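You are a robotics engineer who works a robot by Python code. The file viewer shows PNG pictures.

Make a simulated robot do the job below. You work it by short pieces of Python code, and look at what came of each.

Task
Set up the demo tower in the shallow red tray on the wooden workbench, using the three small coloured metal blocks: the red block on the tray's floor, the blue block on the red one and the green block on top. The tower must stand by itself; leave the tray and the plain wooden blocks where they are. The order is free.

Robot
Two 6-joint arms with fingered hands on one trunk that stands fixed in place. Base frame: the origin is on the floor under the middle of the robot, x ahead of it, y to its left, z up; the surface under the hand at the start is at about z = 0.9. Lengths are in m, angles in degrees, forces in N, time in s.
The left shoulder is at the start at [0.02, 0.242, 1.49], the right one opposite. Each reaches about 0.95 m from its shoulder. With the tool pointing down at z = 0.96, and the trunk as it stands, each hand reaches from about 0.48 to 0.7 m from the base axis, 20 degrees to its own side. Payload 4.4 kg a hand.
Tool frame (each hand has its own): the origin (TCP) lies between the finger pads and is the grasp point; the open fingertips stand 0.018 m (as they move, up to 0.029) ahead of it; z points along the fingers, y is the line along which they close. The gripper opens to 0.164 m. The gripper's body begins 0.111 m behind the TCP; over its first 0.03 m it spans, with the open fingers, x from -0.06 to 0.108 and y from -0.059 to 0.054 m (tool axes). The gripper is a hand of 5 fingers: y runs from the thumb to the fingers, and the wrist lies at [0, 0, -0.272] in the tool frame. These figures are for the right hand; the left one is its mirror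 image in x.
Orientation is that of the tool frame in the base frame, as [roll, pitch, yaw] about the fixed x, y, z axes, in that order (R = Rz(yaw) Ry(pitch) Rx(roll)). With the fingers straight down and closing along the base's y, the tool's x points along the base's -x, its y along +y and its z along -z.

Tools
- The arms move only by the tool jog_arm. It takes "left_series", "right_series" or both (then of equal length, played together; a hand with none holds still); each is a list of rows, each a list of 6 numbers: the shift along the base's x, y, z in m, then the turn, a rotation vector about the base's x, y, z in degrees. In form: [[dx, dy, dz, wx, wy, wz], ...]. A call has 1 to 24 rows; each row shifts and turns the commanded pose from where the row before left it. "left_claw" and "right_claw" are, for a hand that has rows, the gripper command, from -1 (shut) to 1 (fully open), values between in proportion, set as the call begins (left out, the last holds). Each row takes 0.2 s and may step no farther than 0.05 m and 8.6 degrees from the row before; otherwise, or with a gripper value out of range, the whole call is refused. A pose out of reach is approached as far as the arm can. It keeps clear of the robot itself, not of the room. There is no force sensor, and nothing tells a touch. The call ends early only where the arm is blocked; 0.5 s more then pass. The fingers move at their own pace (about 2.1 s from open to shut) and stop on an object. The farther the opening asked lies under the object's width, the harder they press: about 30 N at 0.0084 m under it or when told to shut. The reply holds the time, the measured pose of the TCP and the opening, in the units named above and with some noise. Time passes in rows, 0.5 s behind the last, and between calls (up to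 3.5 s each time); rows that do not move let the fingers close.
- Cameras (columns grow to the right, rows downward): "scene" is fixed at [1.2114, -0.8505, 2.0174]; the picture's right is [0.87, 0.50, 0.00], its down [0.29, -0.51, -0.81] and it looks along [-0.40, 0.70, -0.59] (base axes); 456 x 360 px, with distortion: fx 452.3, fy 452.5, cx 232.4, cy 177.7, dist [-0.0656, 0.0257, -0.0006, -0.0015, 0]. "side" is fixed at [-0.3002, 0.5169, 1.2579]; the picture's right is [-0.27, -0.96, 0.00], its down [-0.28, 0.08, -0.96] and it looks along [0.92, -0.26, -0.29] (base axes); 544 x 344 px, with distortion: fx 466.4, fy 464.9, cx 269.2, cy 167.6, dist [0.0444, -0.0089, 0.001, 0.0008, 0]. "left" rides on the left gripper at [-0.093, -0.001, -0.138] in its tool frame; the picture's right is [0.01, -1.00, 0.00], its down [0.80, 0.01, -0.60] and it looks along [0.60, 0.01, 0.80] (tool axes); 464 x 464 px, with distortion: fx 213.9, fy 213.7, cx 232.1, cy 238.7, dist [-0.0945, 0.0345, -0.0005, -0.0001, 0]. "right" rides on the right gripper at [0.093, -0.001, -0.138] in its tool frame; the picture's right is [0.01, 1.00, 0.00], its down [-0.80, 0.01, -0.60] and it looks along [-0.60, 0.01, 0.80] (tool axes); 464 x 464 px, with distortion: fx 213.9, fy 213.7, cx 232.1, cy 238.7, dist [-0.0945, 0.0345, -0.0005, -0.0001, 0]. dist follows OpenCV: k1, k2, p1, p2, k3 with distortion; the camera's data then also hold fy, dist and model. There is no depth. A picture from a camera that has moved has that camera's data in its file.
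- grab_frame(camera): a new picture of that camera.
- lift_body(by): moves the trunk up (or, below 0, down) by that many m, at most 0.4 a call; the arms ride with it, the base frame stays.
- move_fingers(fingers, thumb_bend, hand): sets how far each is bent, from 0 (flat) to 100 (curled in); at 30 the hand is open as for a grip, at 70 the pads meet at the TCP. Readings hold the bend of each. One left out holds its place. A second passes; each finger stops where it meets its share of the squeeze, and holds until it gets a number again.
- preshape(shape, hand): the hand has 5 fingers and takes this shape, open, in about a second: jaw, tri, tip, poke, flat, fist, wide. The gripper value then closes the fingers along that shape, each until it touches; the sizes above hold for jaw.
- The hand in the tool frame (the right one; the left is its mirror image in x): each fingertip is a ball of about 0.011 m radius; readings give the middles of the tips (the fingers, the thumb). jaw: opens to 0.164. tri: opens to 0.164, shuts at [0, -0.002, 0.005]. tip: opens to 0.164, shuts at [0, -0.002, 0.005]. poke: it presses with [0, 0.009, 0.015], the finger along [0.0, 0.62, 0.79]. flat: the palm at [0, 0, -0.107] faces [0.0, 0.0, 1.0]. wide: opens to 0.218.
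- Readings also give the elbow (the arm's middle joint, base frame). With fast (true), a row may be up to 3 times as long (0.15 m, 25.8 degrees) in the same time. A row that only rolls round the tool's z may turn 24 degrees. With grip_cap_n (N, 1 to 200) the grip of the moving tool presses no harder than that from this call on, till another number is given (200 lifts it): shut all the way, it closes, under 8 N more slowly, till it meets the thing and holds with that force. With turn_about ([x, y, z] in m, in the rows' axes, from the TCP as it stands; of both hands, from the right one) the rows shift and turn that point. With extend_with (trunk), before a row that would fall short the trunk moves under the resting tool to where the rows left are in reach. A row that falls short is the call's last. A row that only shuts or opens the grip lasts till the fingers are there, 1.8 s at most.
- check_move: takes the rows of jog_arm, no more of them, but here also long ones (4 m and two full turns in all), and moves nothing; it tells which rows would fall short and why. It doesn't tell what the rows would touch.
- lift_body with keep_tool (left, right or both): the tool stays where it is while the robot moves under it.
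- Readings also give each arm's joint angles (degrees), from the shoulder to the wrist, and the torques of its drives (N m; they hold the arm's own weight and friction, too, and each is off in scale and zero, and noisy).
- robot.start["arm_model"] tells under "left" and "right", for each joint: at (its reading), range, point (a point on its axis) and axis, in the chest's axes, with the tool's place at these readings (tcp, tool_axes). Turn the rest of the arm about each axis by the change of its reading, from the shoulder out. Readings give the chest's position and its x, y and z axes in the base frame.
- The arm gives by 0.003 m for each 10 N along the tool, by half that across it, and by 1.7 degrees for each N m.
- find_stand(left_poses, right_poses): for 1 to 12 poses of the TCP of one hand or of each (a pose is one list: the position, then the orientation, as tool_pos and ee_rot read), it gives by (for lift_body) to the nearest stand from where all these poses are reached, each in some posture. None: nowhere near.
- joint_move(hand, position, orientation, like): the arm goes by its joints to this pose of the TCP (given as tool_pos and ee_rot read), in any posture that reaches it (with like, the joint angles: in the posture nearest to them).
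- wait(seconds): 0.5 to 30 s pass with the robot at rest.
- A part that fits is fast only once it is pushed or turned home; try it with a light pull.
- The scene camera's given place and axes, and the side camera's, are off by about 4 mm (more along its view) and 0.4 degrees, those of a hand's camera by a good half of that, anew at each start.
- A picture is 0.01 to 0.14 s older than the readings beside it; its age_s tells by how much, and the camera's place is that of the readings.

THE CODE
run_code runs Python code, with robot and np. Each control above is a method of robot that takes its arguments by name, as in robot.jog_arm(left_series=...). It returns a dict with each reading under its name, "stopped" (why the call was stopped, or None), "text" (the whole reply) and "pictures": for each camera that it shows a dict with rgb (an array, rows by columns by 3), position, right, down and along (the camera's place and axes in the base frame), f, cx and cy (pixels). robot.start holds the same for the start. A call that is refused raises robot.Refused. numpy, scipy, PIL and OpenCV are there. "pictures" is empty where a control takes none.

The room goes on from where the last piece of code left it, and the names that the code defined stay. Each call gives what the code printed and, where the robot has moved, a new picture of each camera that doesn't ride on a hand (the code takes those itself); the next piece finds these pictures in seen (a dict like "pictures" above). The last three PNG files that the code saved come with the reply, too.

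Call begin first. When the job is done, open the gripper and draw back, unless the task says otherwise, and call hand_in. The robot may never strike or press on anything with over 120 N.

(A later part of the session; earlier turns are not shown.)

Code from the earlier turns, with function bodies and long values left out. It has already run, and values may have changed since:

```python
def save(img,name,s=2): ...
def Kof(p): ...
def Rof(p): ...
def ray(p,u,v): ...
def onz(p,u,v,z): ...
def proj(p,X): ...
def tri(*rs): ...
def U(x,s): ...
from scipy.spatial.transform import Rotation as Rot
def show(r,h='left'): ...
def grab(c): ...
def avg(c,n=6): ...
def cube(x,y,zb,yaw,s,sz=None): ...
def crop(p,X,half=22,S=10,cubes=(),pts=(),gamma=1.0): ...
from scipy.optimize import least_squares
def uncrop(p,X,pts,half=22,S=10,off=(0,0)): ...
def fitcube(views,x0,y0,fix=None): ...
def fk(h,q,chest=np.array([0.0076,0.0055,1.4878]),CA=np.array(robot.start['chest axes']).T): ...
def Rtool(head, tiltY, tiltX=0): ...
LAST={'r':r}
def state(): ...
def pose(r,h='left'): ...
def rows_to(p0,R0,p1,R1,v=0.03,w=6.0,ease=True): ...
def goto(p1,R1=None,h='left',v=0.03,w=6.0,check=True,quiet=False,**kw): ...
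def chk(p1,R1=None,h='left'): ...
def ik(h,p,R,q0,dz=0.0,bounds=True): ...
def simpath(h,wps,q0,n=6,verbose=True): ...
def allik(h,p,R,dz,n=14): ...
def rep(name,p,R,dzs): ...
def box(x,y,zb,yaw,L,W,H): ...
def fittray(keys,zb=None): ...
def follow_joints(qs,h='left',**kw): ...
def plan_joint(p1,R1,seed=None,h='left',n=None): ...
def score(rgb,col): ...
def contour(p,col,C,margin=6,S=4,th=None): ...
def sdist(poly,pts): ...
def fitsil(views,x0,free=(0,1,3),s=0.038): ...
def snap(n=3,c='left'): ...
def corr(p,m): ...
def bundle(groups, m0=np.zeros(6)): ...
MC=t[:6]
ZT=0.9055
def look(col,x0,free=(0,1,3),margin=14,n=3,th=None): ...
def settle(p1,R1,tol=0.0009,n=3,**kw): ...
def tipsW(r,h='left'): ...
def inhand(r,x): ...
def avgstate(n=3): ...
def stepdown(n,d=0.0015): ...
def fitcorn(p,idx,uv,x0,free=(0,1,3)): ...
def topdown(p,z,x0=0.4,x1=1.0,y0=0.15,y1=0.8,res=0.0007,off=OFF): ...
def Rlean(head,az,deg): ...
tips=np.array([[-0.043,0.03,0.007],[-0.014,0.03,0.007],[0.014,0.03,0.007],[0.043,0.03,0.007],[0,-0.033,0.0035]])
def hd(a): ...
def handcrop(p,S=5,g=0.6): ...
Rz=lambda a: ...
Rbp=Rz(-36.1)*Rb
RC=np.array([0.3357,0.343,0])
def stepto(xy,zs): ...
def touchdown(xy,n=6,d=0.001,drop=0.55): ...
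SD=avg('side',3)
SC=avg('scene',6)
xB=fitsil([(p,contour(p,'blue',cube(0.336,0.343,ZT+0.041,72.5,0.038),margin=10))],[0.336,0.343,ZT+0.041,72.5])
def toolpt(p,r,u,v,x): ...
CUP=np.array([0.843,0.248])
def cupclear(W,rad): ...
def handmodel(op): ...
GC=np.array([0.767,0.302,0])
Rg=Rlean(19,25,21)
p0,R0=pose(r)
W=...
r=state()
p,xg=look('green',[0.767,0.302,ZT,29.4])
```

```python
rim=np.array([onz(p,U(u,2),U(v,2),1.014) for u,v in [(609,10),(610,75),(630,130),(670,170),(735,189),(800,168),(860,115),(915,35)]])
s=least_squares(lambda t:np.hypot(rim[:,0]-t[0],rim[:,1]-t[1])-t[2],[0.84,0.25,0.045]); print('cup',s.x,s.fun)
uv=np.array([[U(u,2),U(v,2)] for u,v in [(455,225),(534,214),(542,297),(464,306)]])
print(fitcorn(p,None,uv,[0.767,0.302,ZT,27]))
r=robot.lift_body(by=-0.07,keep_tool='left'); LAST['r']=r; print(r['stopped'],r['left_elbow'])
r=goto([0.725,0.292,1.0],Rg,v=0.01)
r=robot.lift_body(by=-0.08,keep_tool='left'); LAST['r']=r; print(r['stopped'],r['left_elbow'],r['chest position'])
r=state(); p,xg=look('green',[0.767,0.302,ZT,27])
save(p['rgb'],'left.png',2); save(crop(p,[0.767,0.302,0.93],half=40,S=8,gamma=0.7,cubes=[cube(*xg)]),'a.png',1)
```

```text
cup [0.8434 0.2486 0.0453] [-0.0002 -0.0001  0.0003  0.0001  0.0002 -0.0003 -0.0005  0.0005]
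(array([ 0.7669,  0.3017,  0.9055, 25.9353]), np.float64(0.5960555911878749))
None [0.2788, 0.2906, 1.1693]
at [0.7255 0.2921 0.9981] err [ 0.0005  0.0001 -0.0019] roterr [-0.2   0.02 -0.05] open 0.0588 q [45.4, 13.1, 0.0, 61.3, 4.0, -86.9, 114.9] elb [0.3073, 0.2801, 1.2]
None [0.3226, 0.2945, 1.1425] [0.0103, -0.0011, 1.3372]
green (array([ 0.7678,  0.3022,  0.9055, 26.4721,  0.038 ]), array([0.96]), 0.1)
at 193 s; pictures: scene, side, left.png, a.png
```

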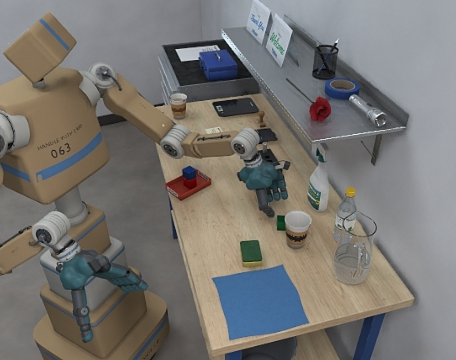

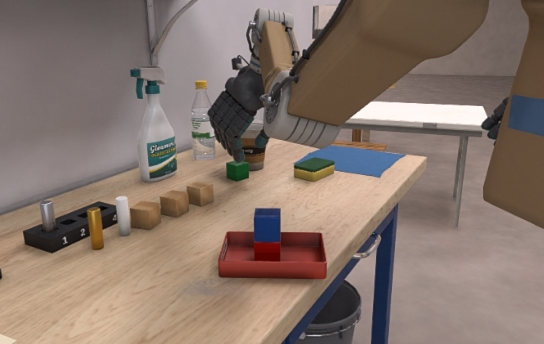

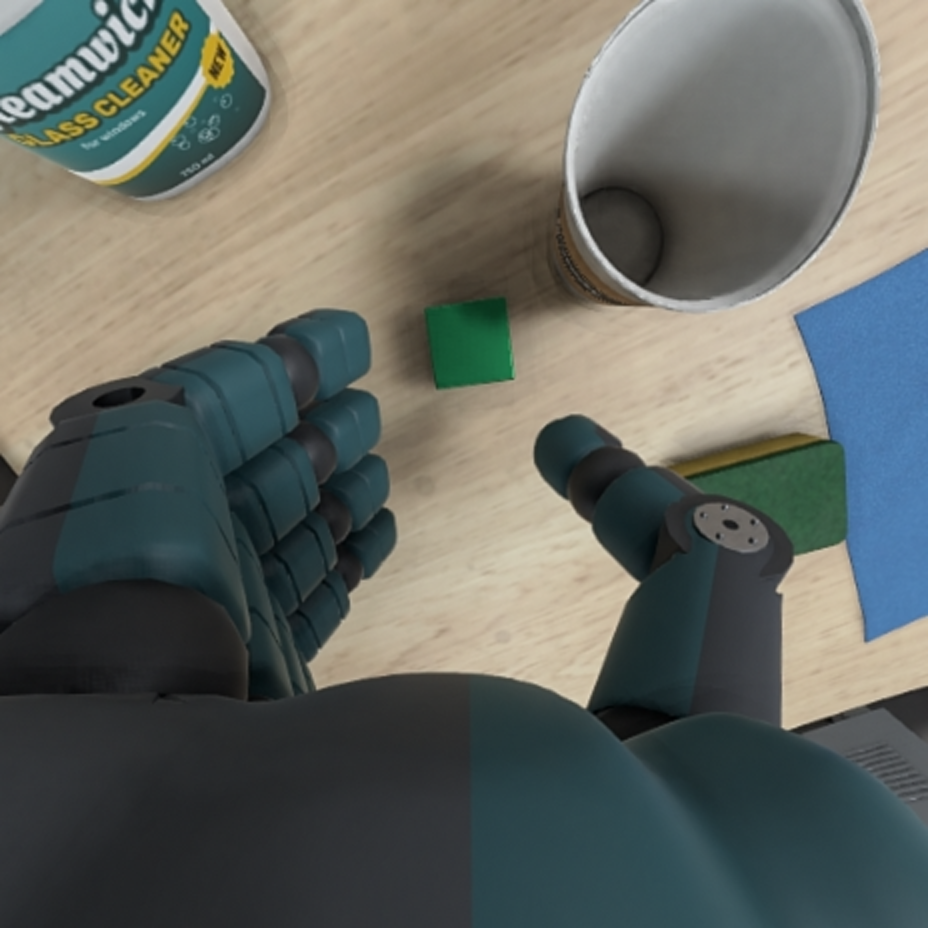

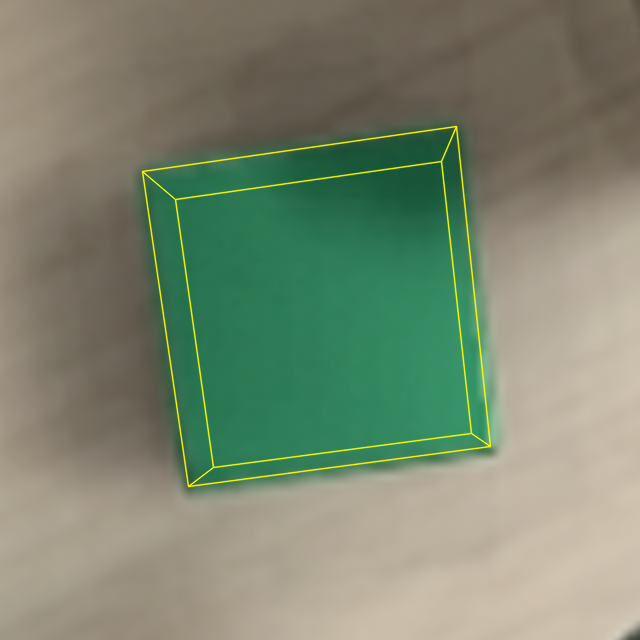

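```python
CUP=np.array([0.8434,0.2486]); GC=np.array([0.7675,0.302,0])
h=21.5; Rg=Rlean(h,28,21); zg=Rg.apply([0,0,1])
GG=GC+[0,0,0.9387]-0.003*hd(h)+0.003*hd(h+90)
S,Rd=handmodel(0.059)
for k in [0.06,0.045,0.03,0.015,0]:
    c=cupclear(Rg.apply(S)+GG-k*zg,Rd); print(k,c.min().round(4),c.argmin())
print(GG,chk(GG,Rg).split('\n')[0])
r=goto(GG-0.055*zg,Rg,v=0.008); r=goto(GG-0.028*zg,Rg,v=0.006); r=state()
p,x=look('green',xg)
SC=avg('scene',4); SD=avg('side',3)
save(p['rgb'],'left.png',2); save(np.hstack([crop(SC,[0.78,0.27,0.99],half=35,S=9,gamma=0.7),crop(SD,[0.77,0.28,0.98],half=35,S=9,gamma=0.7)]),'b.png',1)
```

```text
0.06 0.0253 3
0.045 0.0218 4
0.03 0.0177 6
0.015 0.0138 7
0 0.0103 7
[0.7636 0.3037 0.9387] every row is in reach
at [0.7464 0.294  0.9901] err [ 0.0002 -0.0004  0.0001] roterr [ 0.03 -0.03 -0.14] open 0.0588 q [52.9, 15.2, 0.0, 59.4, 4.9, -92.9, 116.8] elb [0.3403, 0.2837, 1.1621]
at [0.754  0.2983 0.9645] err [-0.0007 -0.0007 -0.0003] roterr [ 0.03 -0.03 -0.14] open 0.0588 q [53.5, 15.0, 0.0, 53.7, 4.8, -87.8, 116.5] elb [0.3385, 0.2832, 1.1641]
green (array([ 0.7677,  0.3031,  0.9055, 26.2031,  0.038 ]), array([0.56]), 0.29)
at 196 s; pictures: scene, side, left.png, b.png
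```

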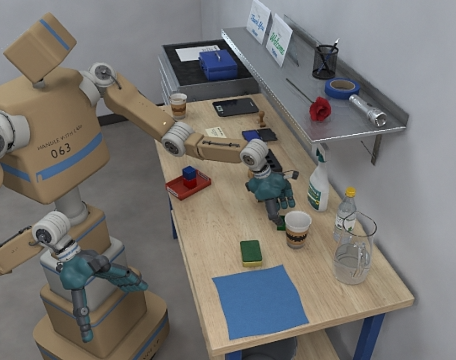

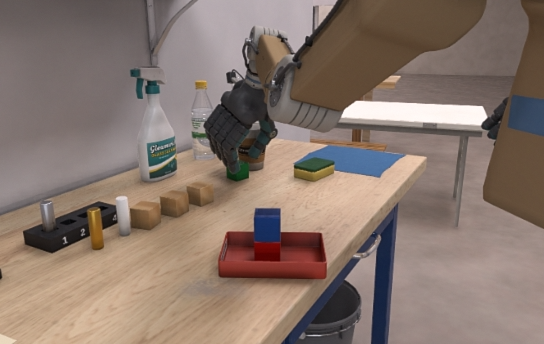

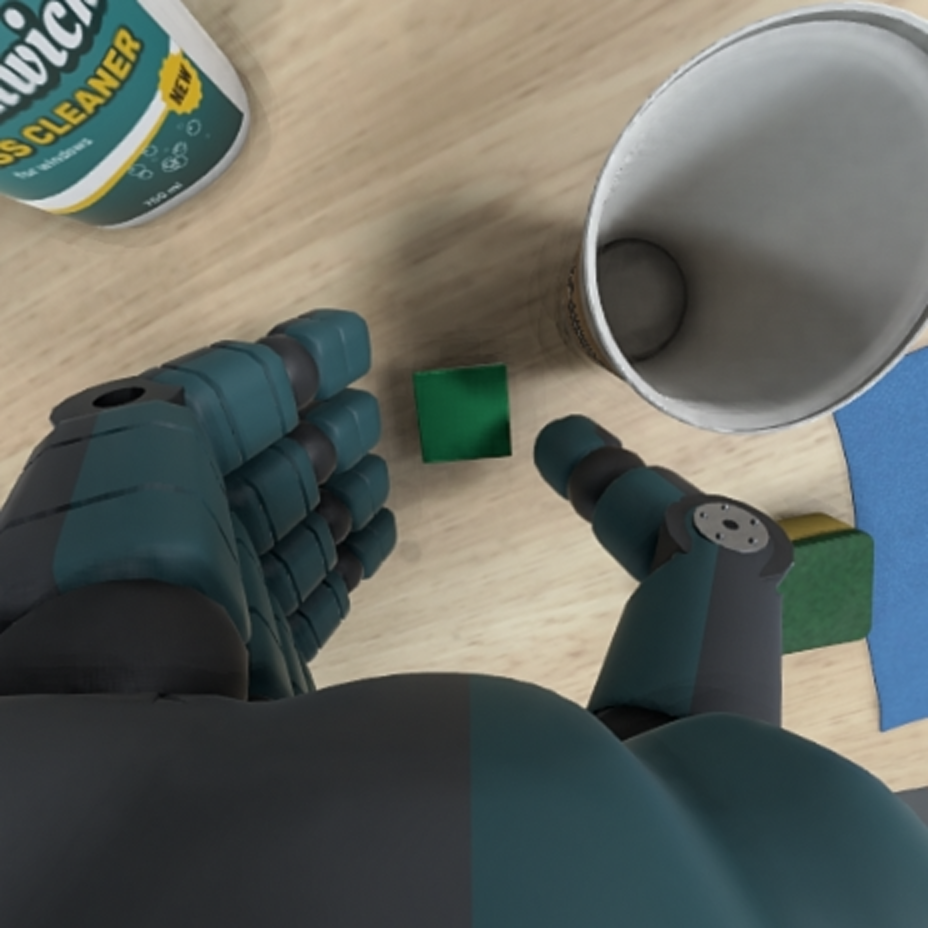

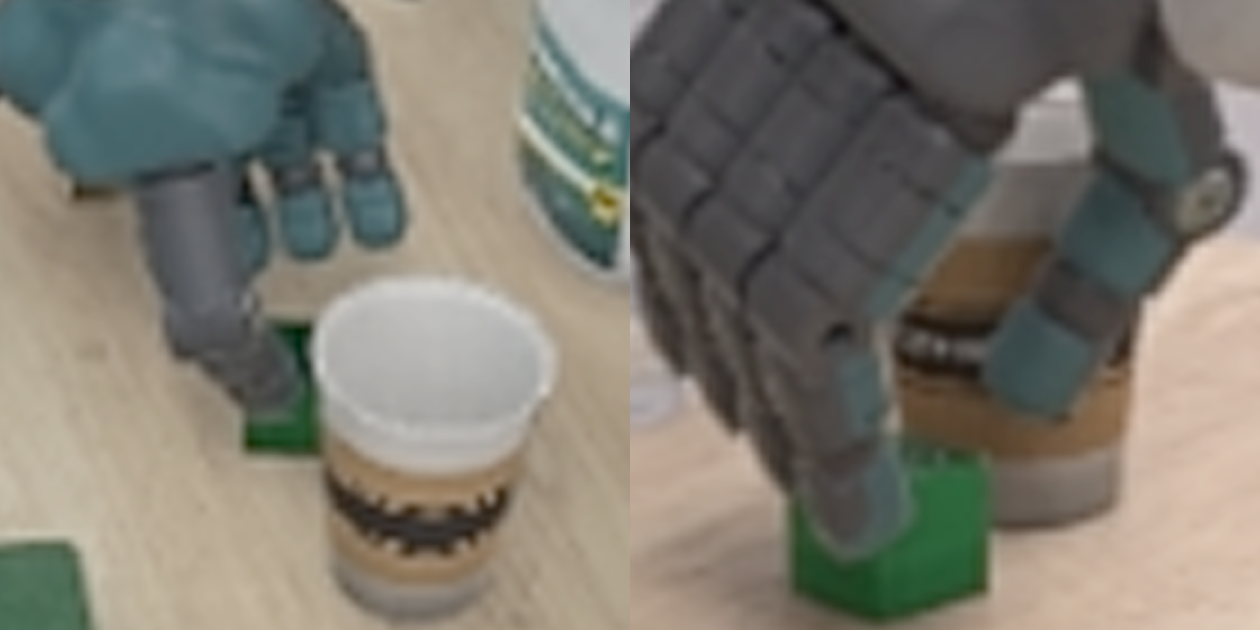

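```python
GG=np.array([0.7635,0.3040,0.9387])
r=goto(GG-0.008*zg,Rg,v=0.005); r=goto(GG,Rg,v=0.003); r=settle(GG,Rg,tol=0.0013); show(r)
p,x=look('green',xg)
SC=avg('scene',4); SD=avg('side',3)
save(p['rgb'],'left.png',2); save(np.hstack([crop(SC,[0.78,0.27,0.99],half=35,S=9,gamma=0.7),crop(SD,[0.77,0.28,0.98],half=35,S=9,gamma=0.7)]),'b.png',1)
```

```text
at [0.7631 0.305  0.9457] err [ 0.0021  0.0023 -0.0005] roterr [0.09 0.31 0.23] open 0.0588 q [55.0, 14.9, 0.0, 47.4, 4.6, -83.4, 116.5] elb [0.343, 0.2773, 1.1737]
at [0.7634 0.3013 0.9395] err [-0.0001 -0.0027  0.0008] roterr [0.13 0.22 0.23] open 0.0588 q [55.0, 14.6, 0.0, 46.3, 4.3, -82.2, 116.7] elb [0.3438, 0.277, 1.1711]
settled [0.7639 0.305  0.9387] err [0.0004 0.001  0.    ] rot [-0.19 -0.01  0.09]
t 202.8 stopped None pos [0.7639, 0.305, 0.9387] rot [177.7, 20.8, -158.8] open 0.0588 bend [56.0, 56.0]
   tips [[-0.0427, 0.0406, 0.0068], [-0.0138, 0.0397, 0.0053], [0.014, 0.0401, 0.0057], [0.0432, 0.0395, 0.0056], [-0.0004, -0.0433, 0.0031]]
   q [54.8, 15.0, 0.0, 46.6, 4.9, -82.1, 116.3] tau [35.68, 12.97, -1.75, 7.03, -0.79, 0.86, -0.25] elbow [0.343, 0.2791, 1.1707]
green (array([ 0.7677,  0.3044,  0.9055, 26.5963,  0.038 ]), array([0.82]), 0.3)
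at 203 s; pictures: scene, side, left.png, b.png
```

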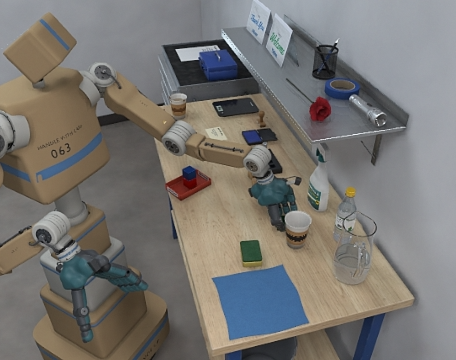

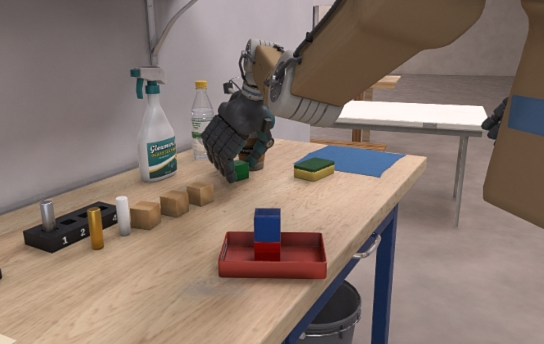

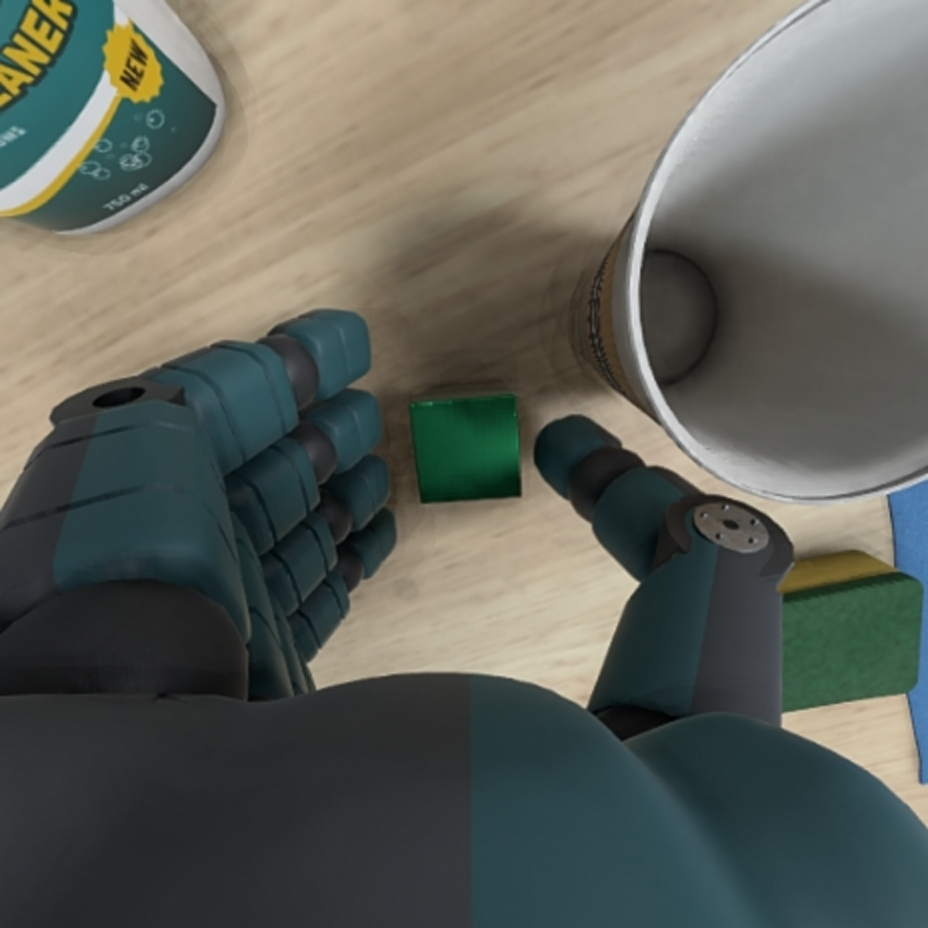

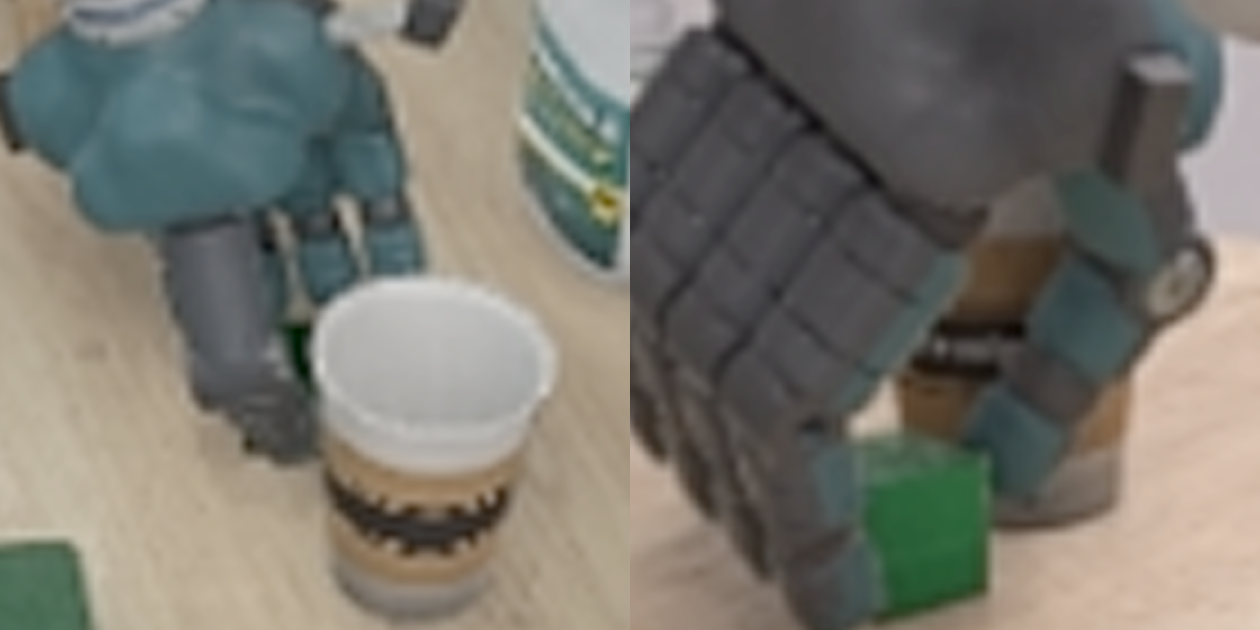

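```python
r=robot.jog_arm(left_series=[[0]*6],left_claw=-0.43)
r=robot.jog_arm(left_series=[[0]*6],left_claw=-1,grip_cap_n=25); r=state(); r=state(); show(r)
pg0=corr(snap(),MC); GGz=pose(r)[0][2]
r=goto(pose(r)[0]-0.013*zg,Rg,v=0.004); r=state(); show(r)
p=corr(snap(),MC); SD=avg('side',3)
save(np.hstack([handcrop(pg0),handcrop(p)]),'a.png',1)
save(crop(SD,[0.77,0.28,0.96],half=35,S=9,gamma=0.7),'b.png',1)
```

```text
t 206.1 stopped None pos [0.7644, 0.3049, 0.9396] rot [177.7, 20.8, -158.8] open 0.0344 bend [64.0, 58.0]
   tips [[-0.0423, 0.0237, 0.0067], [-0.0146, 0.0241, 0.0071], [0.0143, 0.0239, 0.0065], [0.0429, 0.0232, 0.0062], [0.0004, -0.0391, 0.0043]]
   q [54.8, 15.0, 0.0, 46.6, 4.9, -82.1, 116.3] tau [35.67, 11.04, -1.71, 6.98, -0.36, 0.88, -0.25] elbow [0.3423, 0.2811, 1.1705]
at [0.7609 0.3041 0.952 ] err [0.0006 0.0014 0.0003] roterr [-0.19 -0.01 -0.01] open 0.0345 q [54.2, 15.1, 0.0, 50.1, 5.0, -84.9, 116.4] elb [0.3419, 0.2815, 1.1678]
t 208.3 stopped None pos [0.7609, 0.3042, 0.9519] rot [177.7, 20.8, -158.8] open 0.0345 bend [64.0, 59.0]
   tips [[-0.0431, 0.0234, 0.0073], [-0.0137, 0.023, 0.0068], [0.0141, 0.0229, 0.0071], [0.0432, 0.022, 0.0068], [-0.0003, -0.0372, 0.0036]]
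   q [54.2, 15.1, 0.0, 50.1, 5.0, -85.0, 116.4] tau [36.78, 13.11, -1.77, 7.72, -0.88, 1.05, -0.24] elbow [0.3419, 0.2815, 1.1678]
at 208 s; pictures: scene, side, a.png, b.png
```

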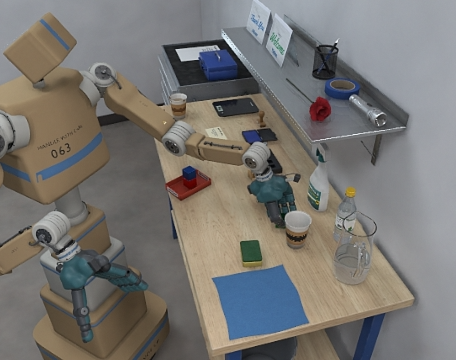

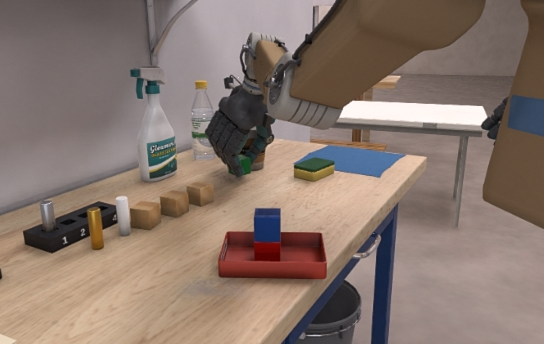

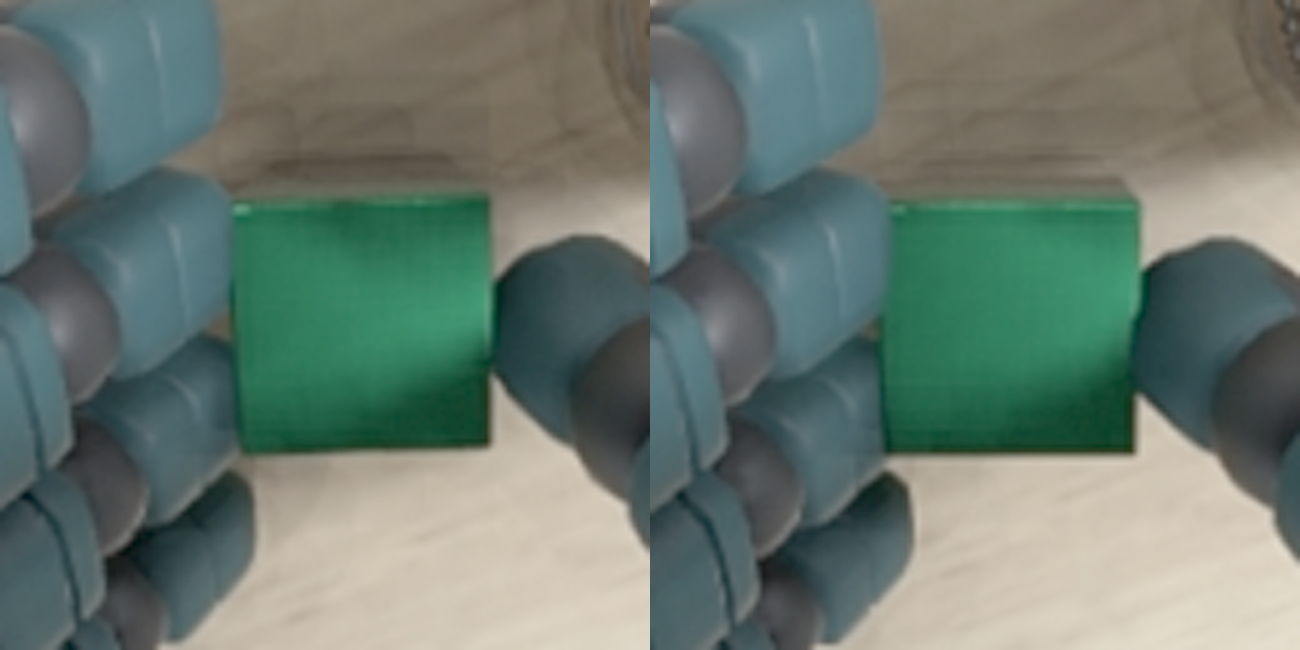

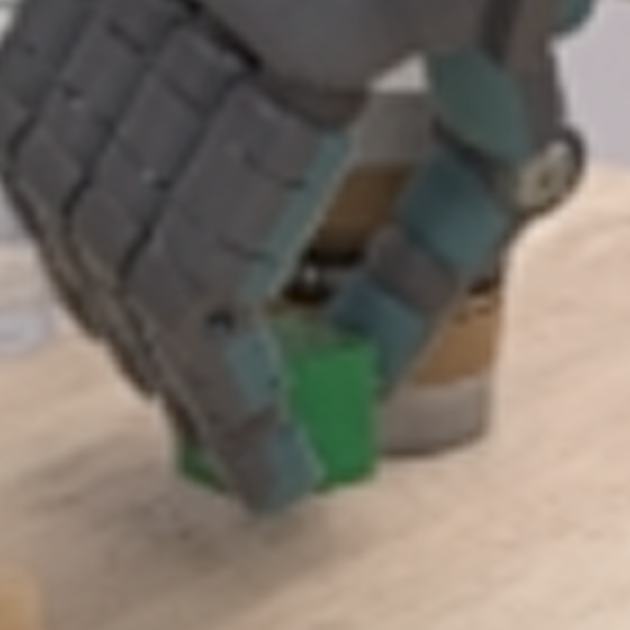

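```python
r=goto([0.725,0.292,1.0],Rg,v=0.008)
r=robot.lift_body(by=0.08,keep_tool='left'); LAST['r']=r; print(r['stopped'],r['left_elbow'])
r=goto([0.67,0.295,1.015],Rg,v=0.012)
up=r['trunk travel left (down, up)'][1]; print(up)
r=robot.lift_body(by=float(up)-0.002,keep_tool='left'); LAST['r']=r; print(r['stopped'],r['left_elbow'],r['left_opening'])
Rgp=Rz(-17.5-22.0)*Rg
pos=RC+0.085*hd(-17.5)+[0,0,1.05]
t=chk(pos,Rgp); print(t)
if t.startswith('every'):
    r=goto(pos,Rgp,v=0.015,w=3); r=state()
pv=corr(snap(),MC); Xv=pose(r)[0]+[-0.025,0.008,-0.03]
save(crop(pv,Xv,half=90,S=6,gamma=0.7),'a.png',1)
```

```text
at [0.7242 0.2915 0.9989] err [-0.0008 -0.0005 -0.0011] roterr [ 0.37  0.1  -0.2 ] open 0.0345 q [49.6, 14.9, 0.0, 68.0, 4.4, -98.2, 117.0] elb [0.3258, 0.2902, 1.1435]
None [0.3077, 0.2821, 1.1986]
at [0.6692 0.2952 1.0161] err [-0.0008  0.0002  0.0011] roterr [-0.   -0.47  0.29] open 0.0345 q [37.1, 12.8, 0.0, 80.2, 2.4, -97.8, 117.5] elb [0.2701, 0.2946, 1.1574]
0.074
None [0.2557, 0.2826, 1.2149] 0.0345
every row is in reach
left fingertips at the last pose, as now bent (base frame): [[0.465, 0.324, 1.06], [0.44, 0.334, 1.049], [0.415, 0.341, 1.039], [0.389, 0.35, 1.029], [0.408, 0.281, 1.046]]
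at [0.4192 0.3156 1.0505] err [ 0.0024 -0.0018  0.0005] roterr [0.19 0.53 0.16] open 0.0345 q [-3.3, 28.0, 0.0, 126.5, 30.0, -98.1, 89.0] elb [0.0264, 0.4087, 1.1734]
at 221 s; pictures: scene, side, a.png
```

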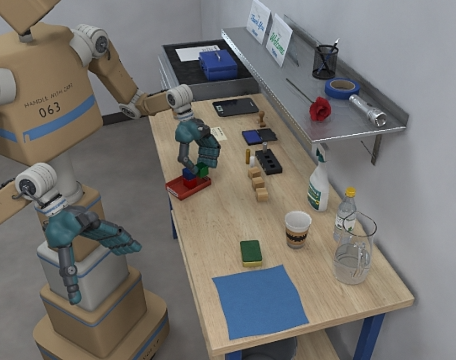

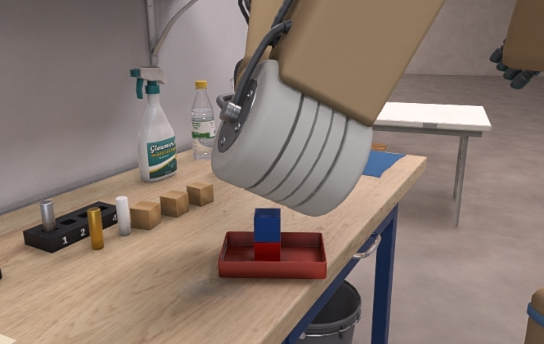

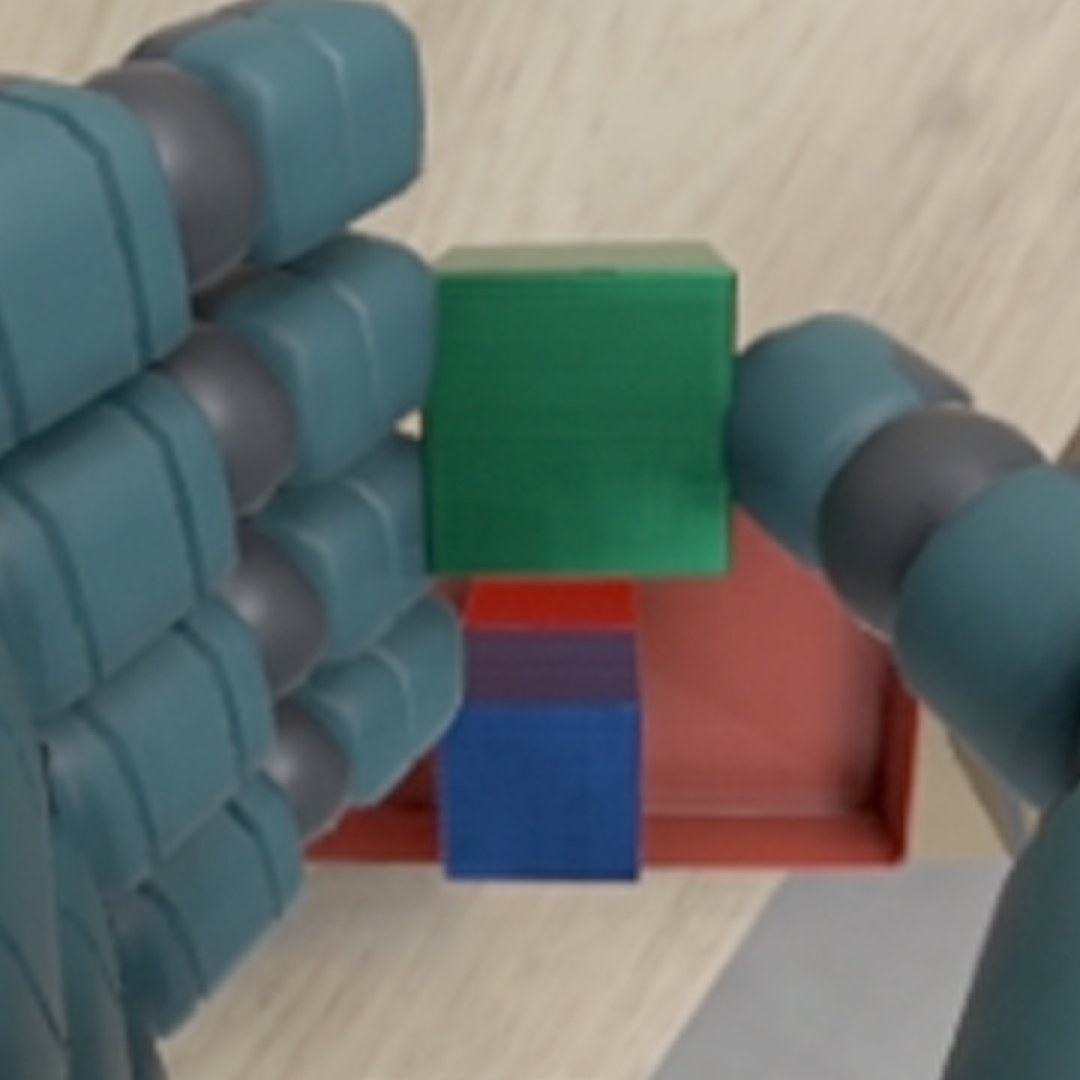

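```python
pp,Rn=pose(r)
zbot=ZT+pp[2]-GGz
uvg=uncrop(pv,Xv,[(427,272),(737,269),(730,576),(430,574),(457,246),(706,241)],90,6)
fg=fitcorn(pv,None,uvg,[pp[0]+0.002,pp[1]-0.006,zbot,-17.5]); print('green',fg)
uvb=uncrop(pv,Xv,[(642,703),(639,882),(446,881),(637,630)],90,6)
fb=fitcorn(pv,None,uvb,[RC[0],RC[1],ZT+0.041,72.5]); print('blue',fb, fitcorn(pv,None,uvb,[RC[0],RC[1],ZT+0.041,72.5],free=(0,1,2,3)))
dG=fg[0][:2]-pp[:2]; print('green minus tcp',dG)
def fit6(p,uv,idx,x0):
    def res(t):
        C=Rot.from_euler('xyz',t[3:],degrees=True).apply(cube(0,0,-0.019,0,0.0385))+t[:3]; q=proj(p,C)
        return np.concatenate([(q-w)[np.argmin(((q-w)**2).sum(1))] for w in uv])
    s=least_squares(res,x0,x_scale=[.002]*3+[2]*3); return s.x,np.sqrt(2*s.cost/len(s.fun))
print(fit6(pv,uvg,None,[*fg[0][:2],zbot+0.019,0,0,fg[0][3]]))
```

```text
green (array([  0.418 ,   0.3093,   1.0164, -17.3077]), np.float64(0.7380250784452538))
blue (array([ 0.3328,  0.3452,  0.9465, 72.8521]), np.float64(0.7715477714966464)) (array([ 0.3385,  0.3434,  0.9574, 72.915 ]), np.float64(0.20971784930000298))
green minus tcp [-0.0011 -0.0064]
(array([  0.4182,   0.3094,   1.0365,   0.8875,   0.3605, -17.5585]), np.float64(0.4821593647076375))
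at 221 s; pictures: none, as the robot has not moved
```

```python
TPg=np.array([0.3368,0.3502])
print(chk([*TPg,1.045],Rgp).split('\n')[0])
r=goto([*TPg,1.047],Rgp,v=0.01)
r=goto([*TPg,1.029],Rgp,v=0.004); r=settle([*TPg,1.027],Rgp); show(r)
def towerpics():
    p=corr(snap(),MC); SD=avg('side',3); SC=avg('scene',6)
    save(np.hstack([crop(SD,[0.333,0.341,0.975],half=46,S=7,gamma=0.7),crop(SC,[0.333,0.341,0.975],half=23,S=14,gamma=0.7)]),'b.png',1)
    save(crop(p,[0.335,0.344,0.99],half=60,S=7,gamma=0.7),'a.png',1); return p,SD,SC
p,SD,SC=towerpics()
```

```text
every row is in reach
at [0.3368 0.3487 1.0464] err [ 0.     -0.0015 -0.0006] roterr [ 0.17 -0.1  -0.37] open 0.0345 q [-19.6, 44.9, 0.0, 135.2, 39.4, -83.4, 96.9] elb [-0.0613, 0.4863, 1.2406]
at [0.3377 0.3524 1.0289] err [ 0.0009  0.0022 -0.0001] roterr [-0.33 -0.14  0.25] open 0.0345 q [-20.5, 42.0, 0.0, 132.8, 37.6, -81.7, 94.2] elb [-0.0714, 0.4755, 1.2342]
settled [0.3366 0.3503 1.0259] err [-0.0002  0.0001 -0.0011] rot [-0.   -0.04  0.16]
t 229.4 stopped None pos [0.3366, 0.3503, 1.0259] rot [177.5, 20.9, 161.7] open 0.0339 bend [65.0, 59.0]
   tips [[-0.0431, 0.0221, 0.0069], [-0.0138, 0.0216, 0.007], [0.0134, 0.0217, 0.0066], [0.0422, 0.0213, 0.0062], [-0.0003, -0.0372, 0.0036]]
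   q [-20.1, 40.1, 0.0, 132.8, 36.2, -83.3, 93.1] tau [6.03, 14.29, -1.84, 6.1, -0.28, 1.33, -0.24] elbow [-0.0698, 0.4648, 1.2256]
at 229 s; pictures: scene, side, b.png, a.png
```

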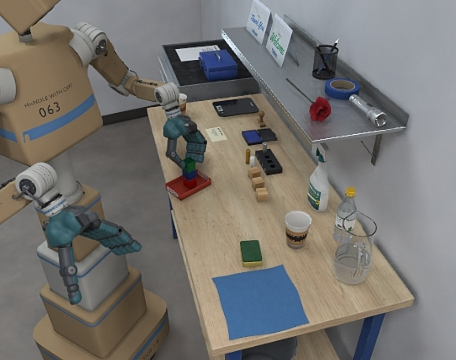

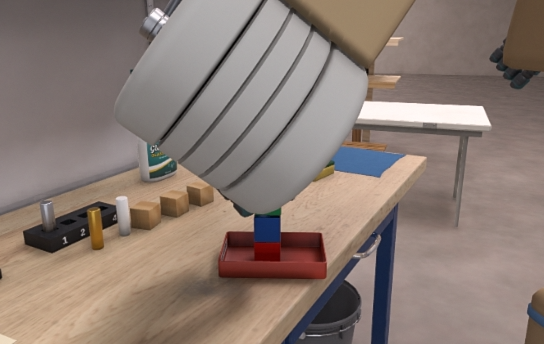

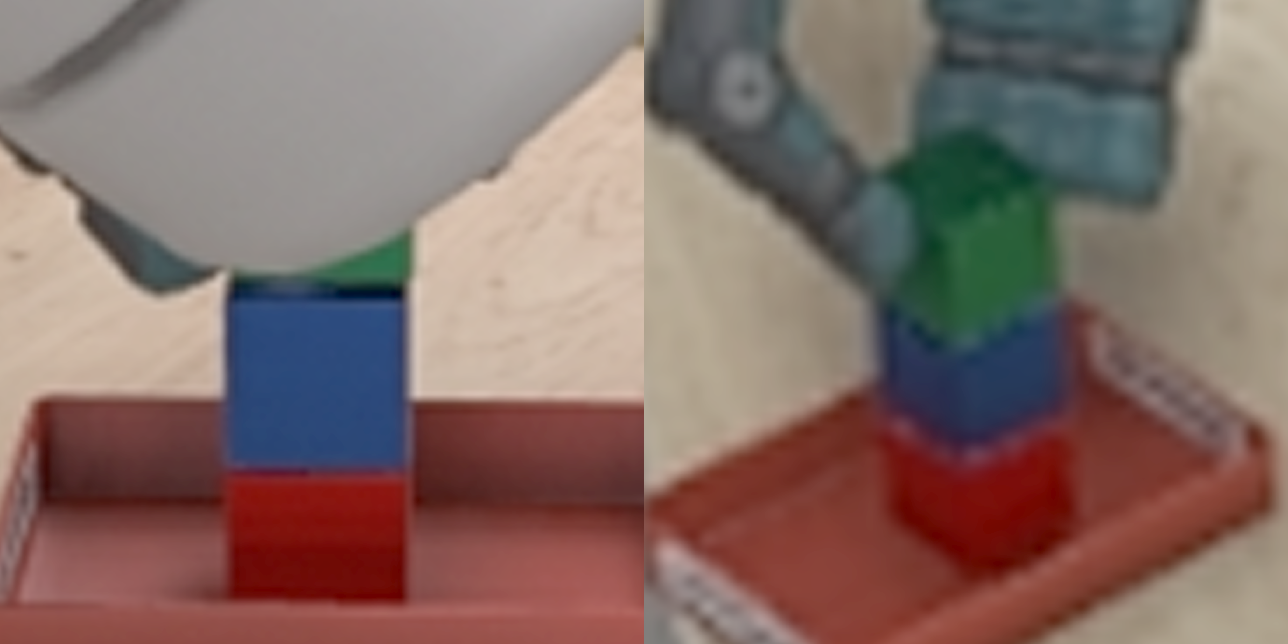

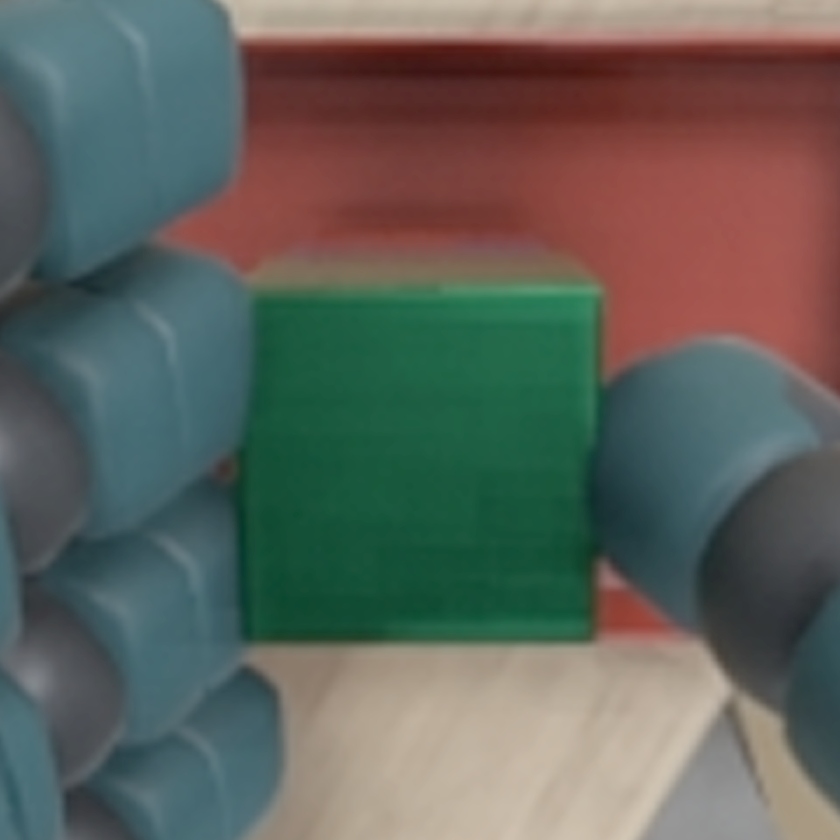

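```python
TPg=np.array([0.3361,0.3510])
r=touchdown(TPg,n=8,d=0.001,drop=0.5)
p,SD,SC=towerpics()
```

```text
[0.3367 0.3503 1.026 ] [ 6.   13.71 -1.72  6.11 -0.28  1.3  -0.24]
[0.3373 0.3503 1.0242] [ 5.96 13.28 -1.78  6.14 -0.29  1.31 -0.23] 0.0339 [177.5, 20.9, 161.7]
[0.3375 0.3509 1.0233] [ 5.96 13.49 -1.74  6.22 -0.27  1.35 -0.23] 0.0339 [177.5, 20.9, 161.7]
[0.3347 0.351  1.0232] [ 3.78 14.23 -1.73  5.13 -0.12  0.58 -0.25] 0.0339 [177.6, 20.7, 161.2]
contact
at 236 s; pictures: scene, side, b.png, a.png
```

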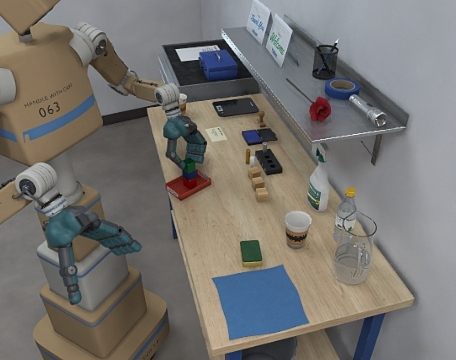

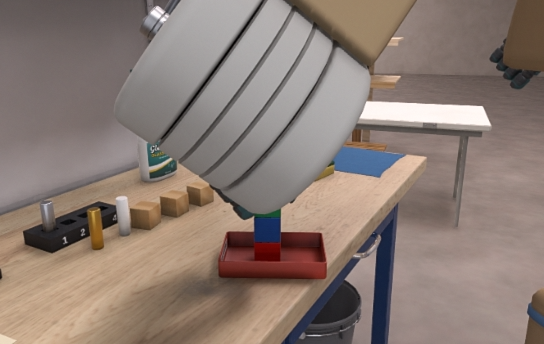

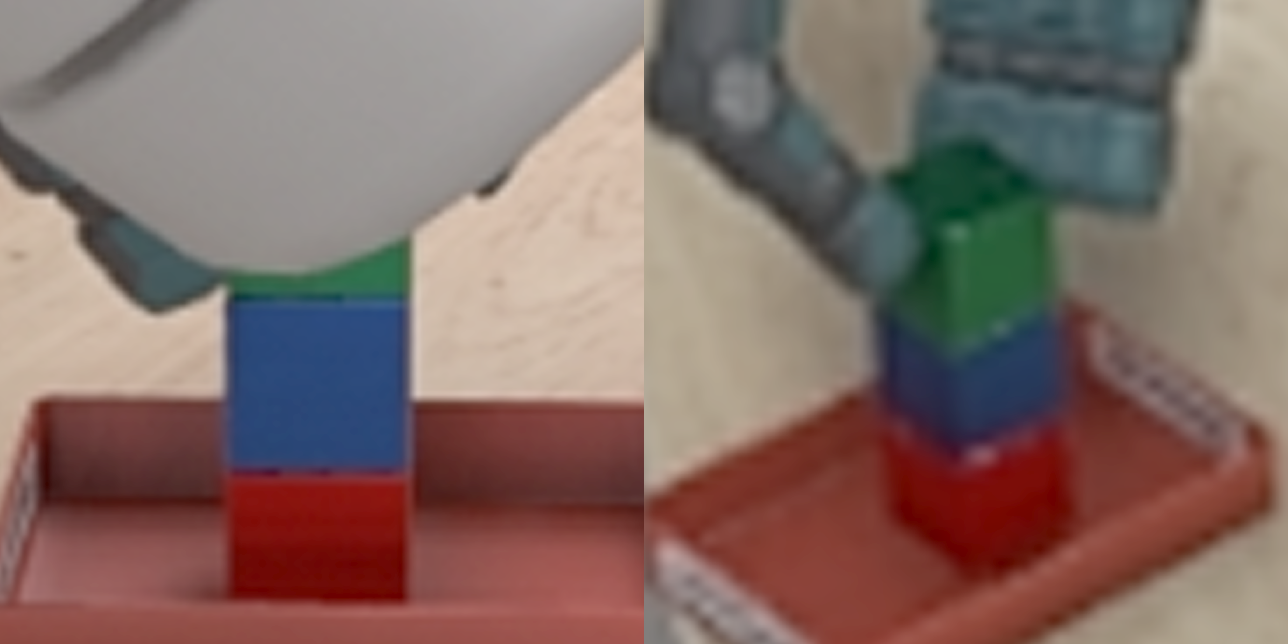

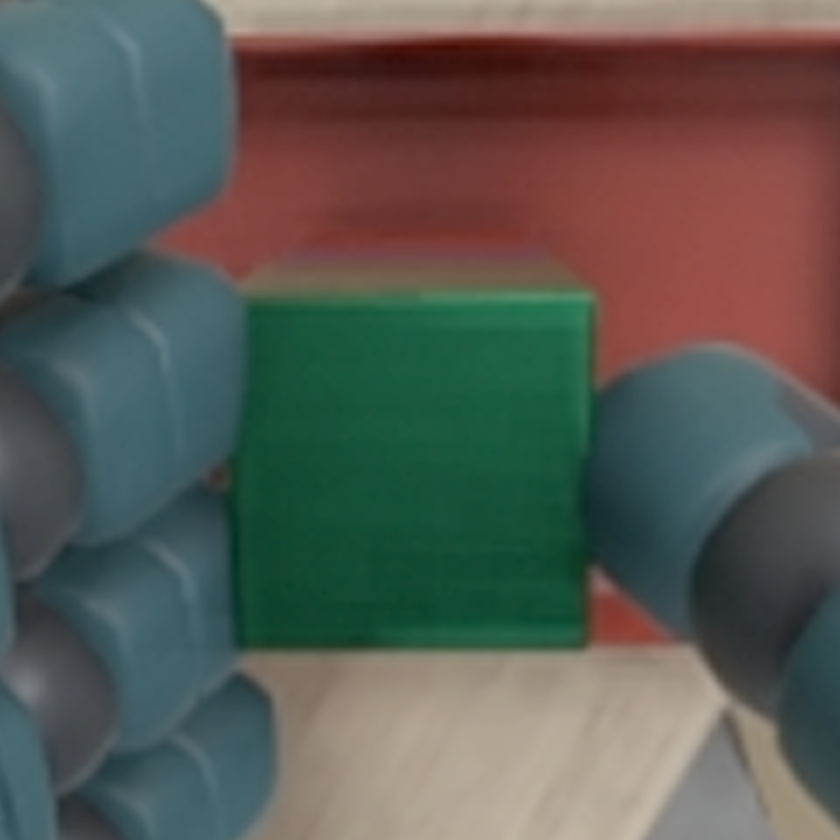

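```python
r=robot.jog_arm(left_series=[[0]*6],left_claw=-0.08); r=state(); show(r)
p=corr(snap(),MC); save(crop(p,[0.335,0.344,0.99],half=80,S=5,gamma=0.7),'c.png',1)
tg=pose(r)[0]+[0.0,0.0,0.07]
t=chk(tg,Rgp); print(t)
if t.startswith('every'): r=goto(tg,Rgp,v=0.008); r=state()
p,SD,SC=towerpics()
```

```text
t 238.4 stopped None pos [0.3356, 0.3495, 1.0208] rot [177.5, 20.8, 161.1] open 0.076 bend [52.0, 51.0]
   tips [[-0.0431, 0.0499, 0.007], [-0.0137, 0.0491, 0.0069], [0.014, 0.0497, 0.0066], [0.0431, 0.0485, 0.0079], [0.0001, -0.0531, 0.004]]
   q [-20.4, 39.8, 0.0, 132.2, 36.2, -82.6, 92.0] tau [5.18, 13.75, -1.69, 5.68, -0.27, 1.07, -0.26] elbow [-0.0728, 0.4663, 1.2239]
every row is in reach
left fingertips at the last pose, as now bent (base frame): [[0.391, 0.384, 1.104], [0.365, 0.393, 1.094], [0.34, 0.401, 1.084], [0.314, 0.41, 1.073], [0.321, 0.3, 1.087]]
at [0.3361 0.3513 1.0925] err [0.0005 0.0018 0.0017] roterr [ 0.2  -0.32  0.07] open 0.076 q [-18.0, 57.6, 0.0, 140.1, 46.8, -81.9, 108.1] elb [-0.0408, 0.5364, 1.3005]
at 241 s; pictures: scene, side, c.png, b.png, a.png
```

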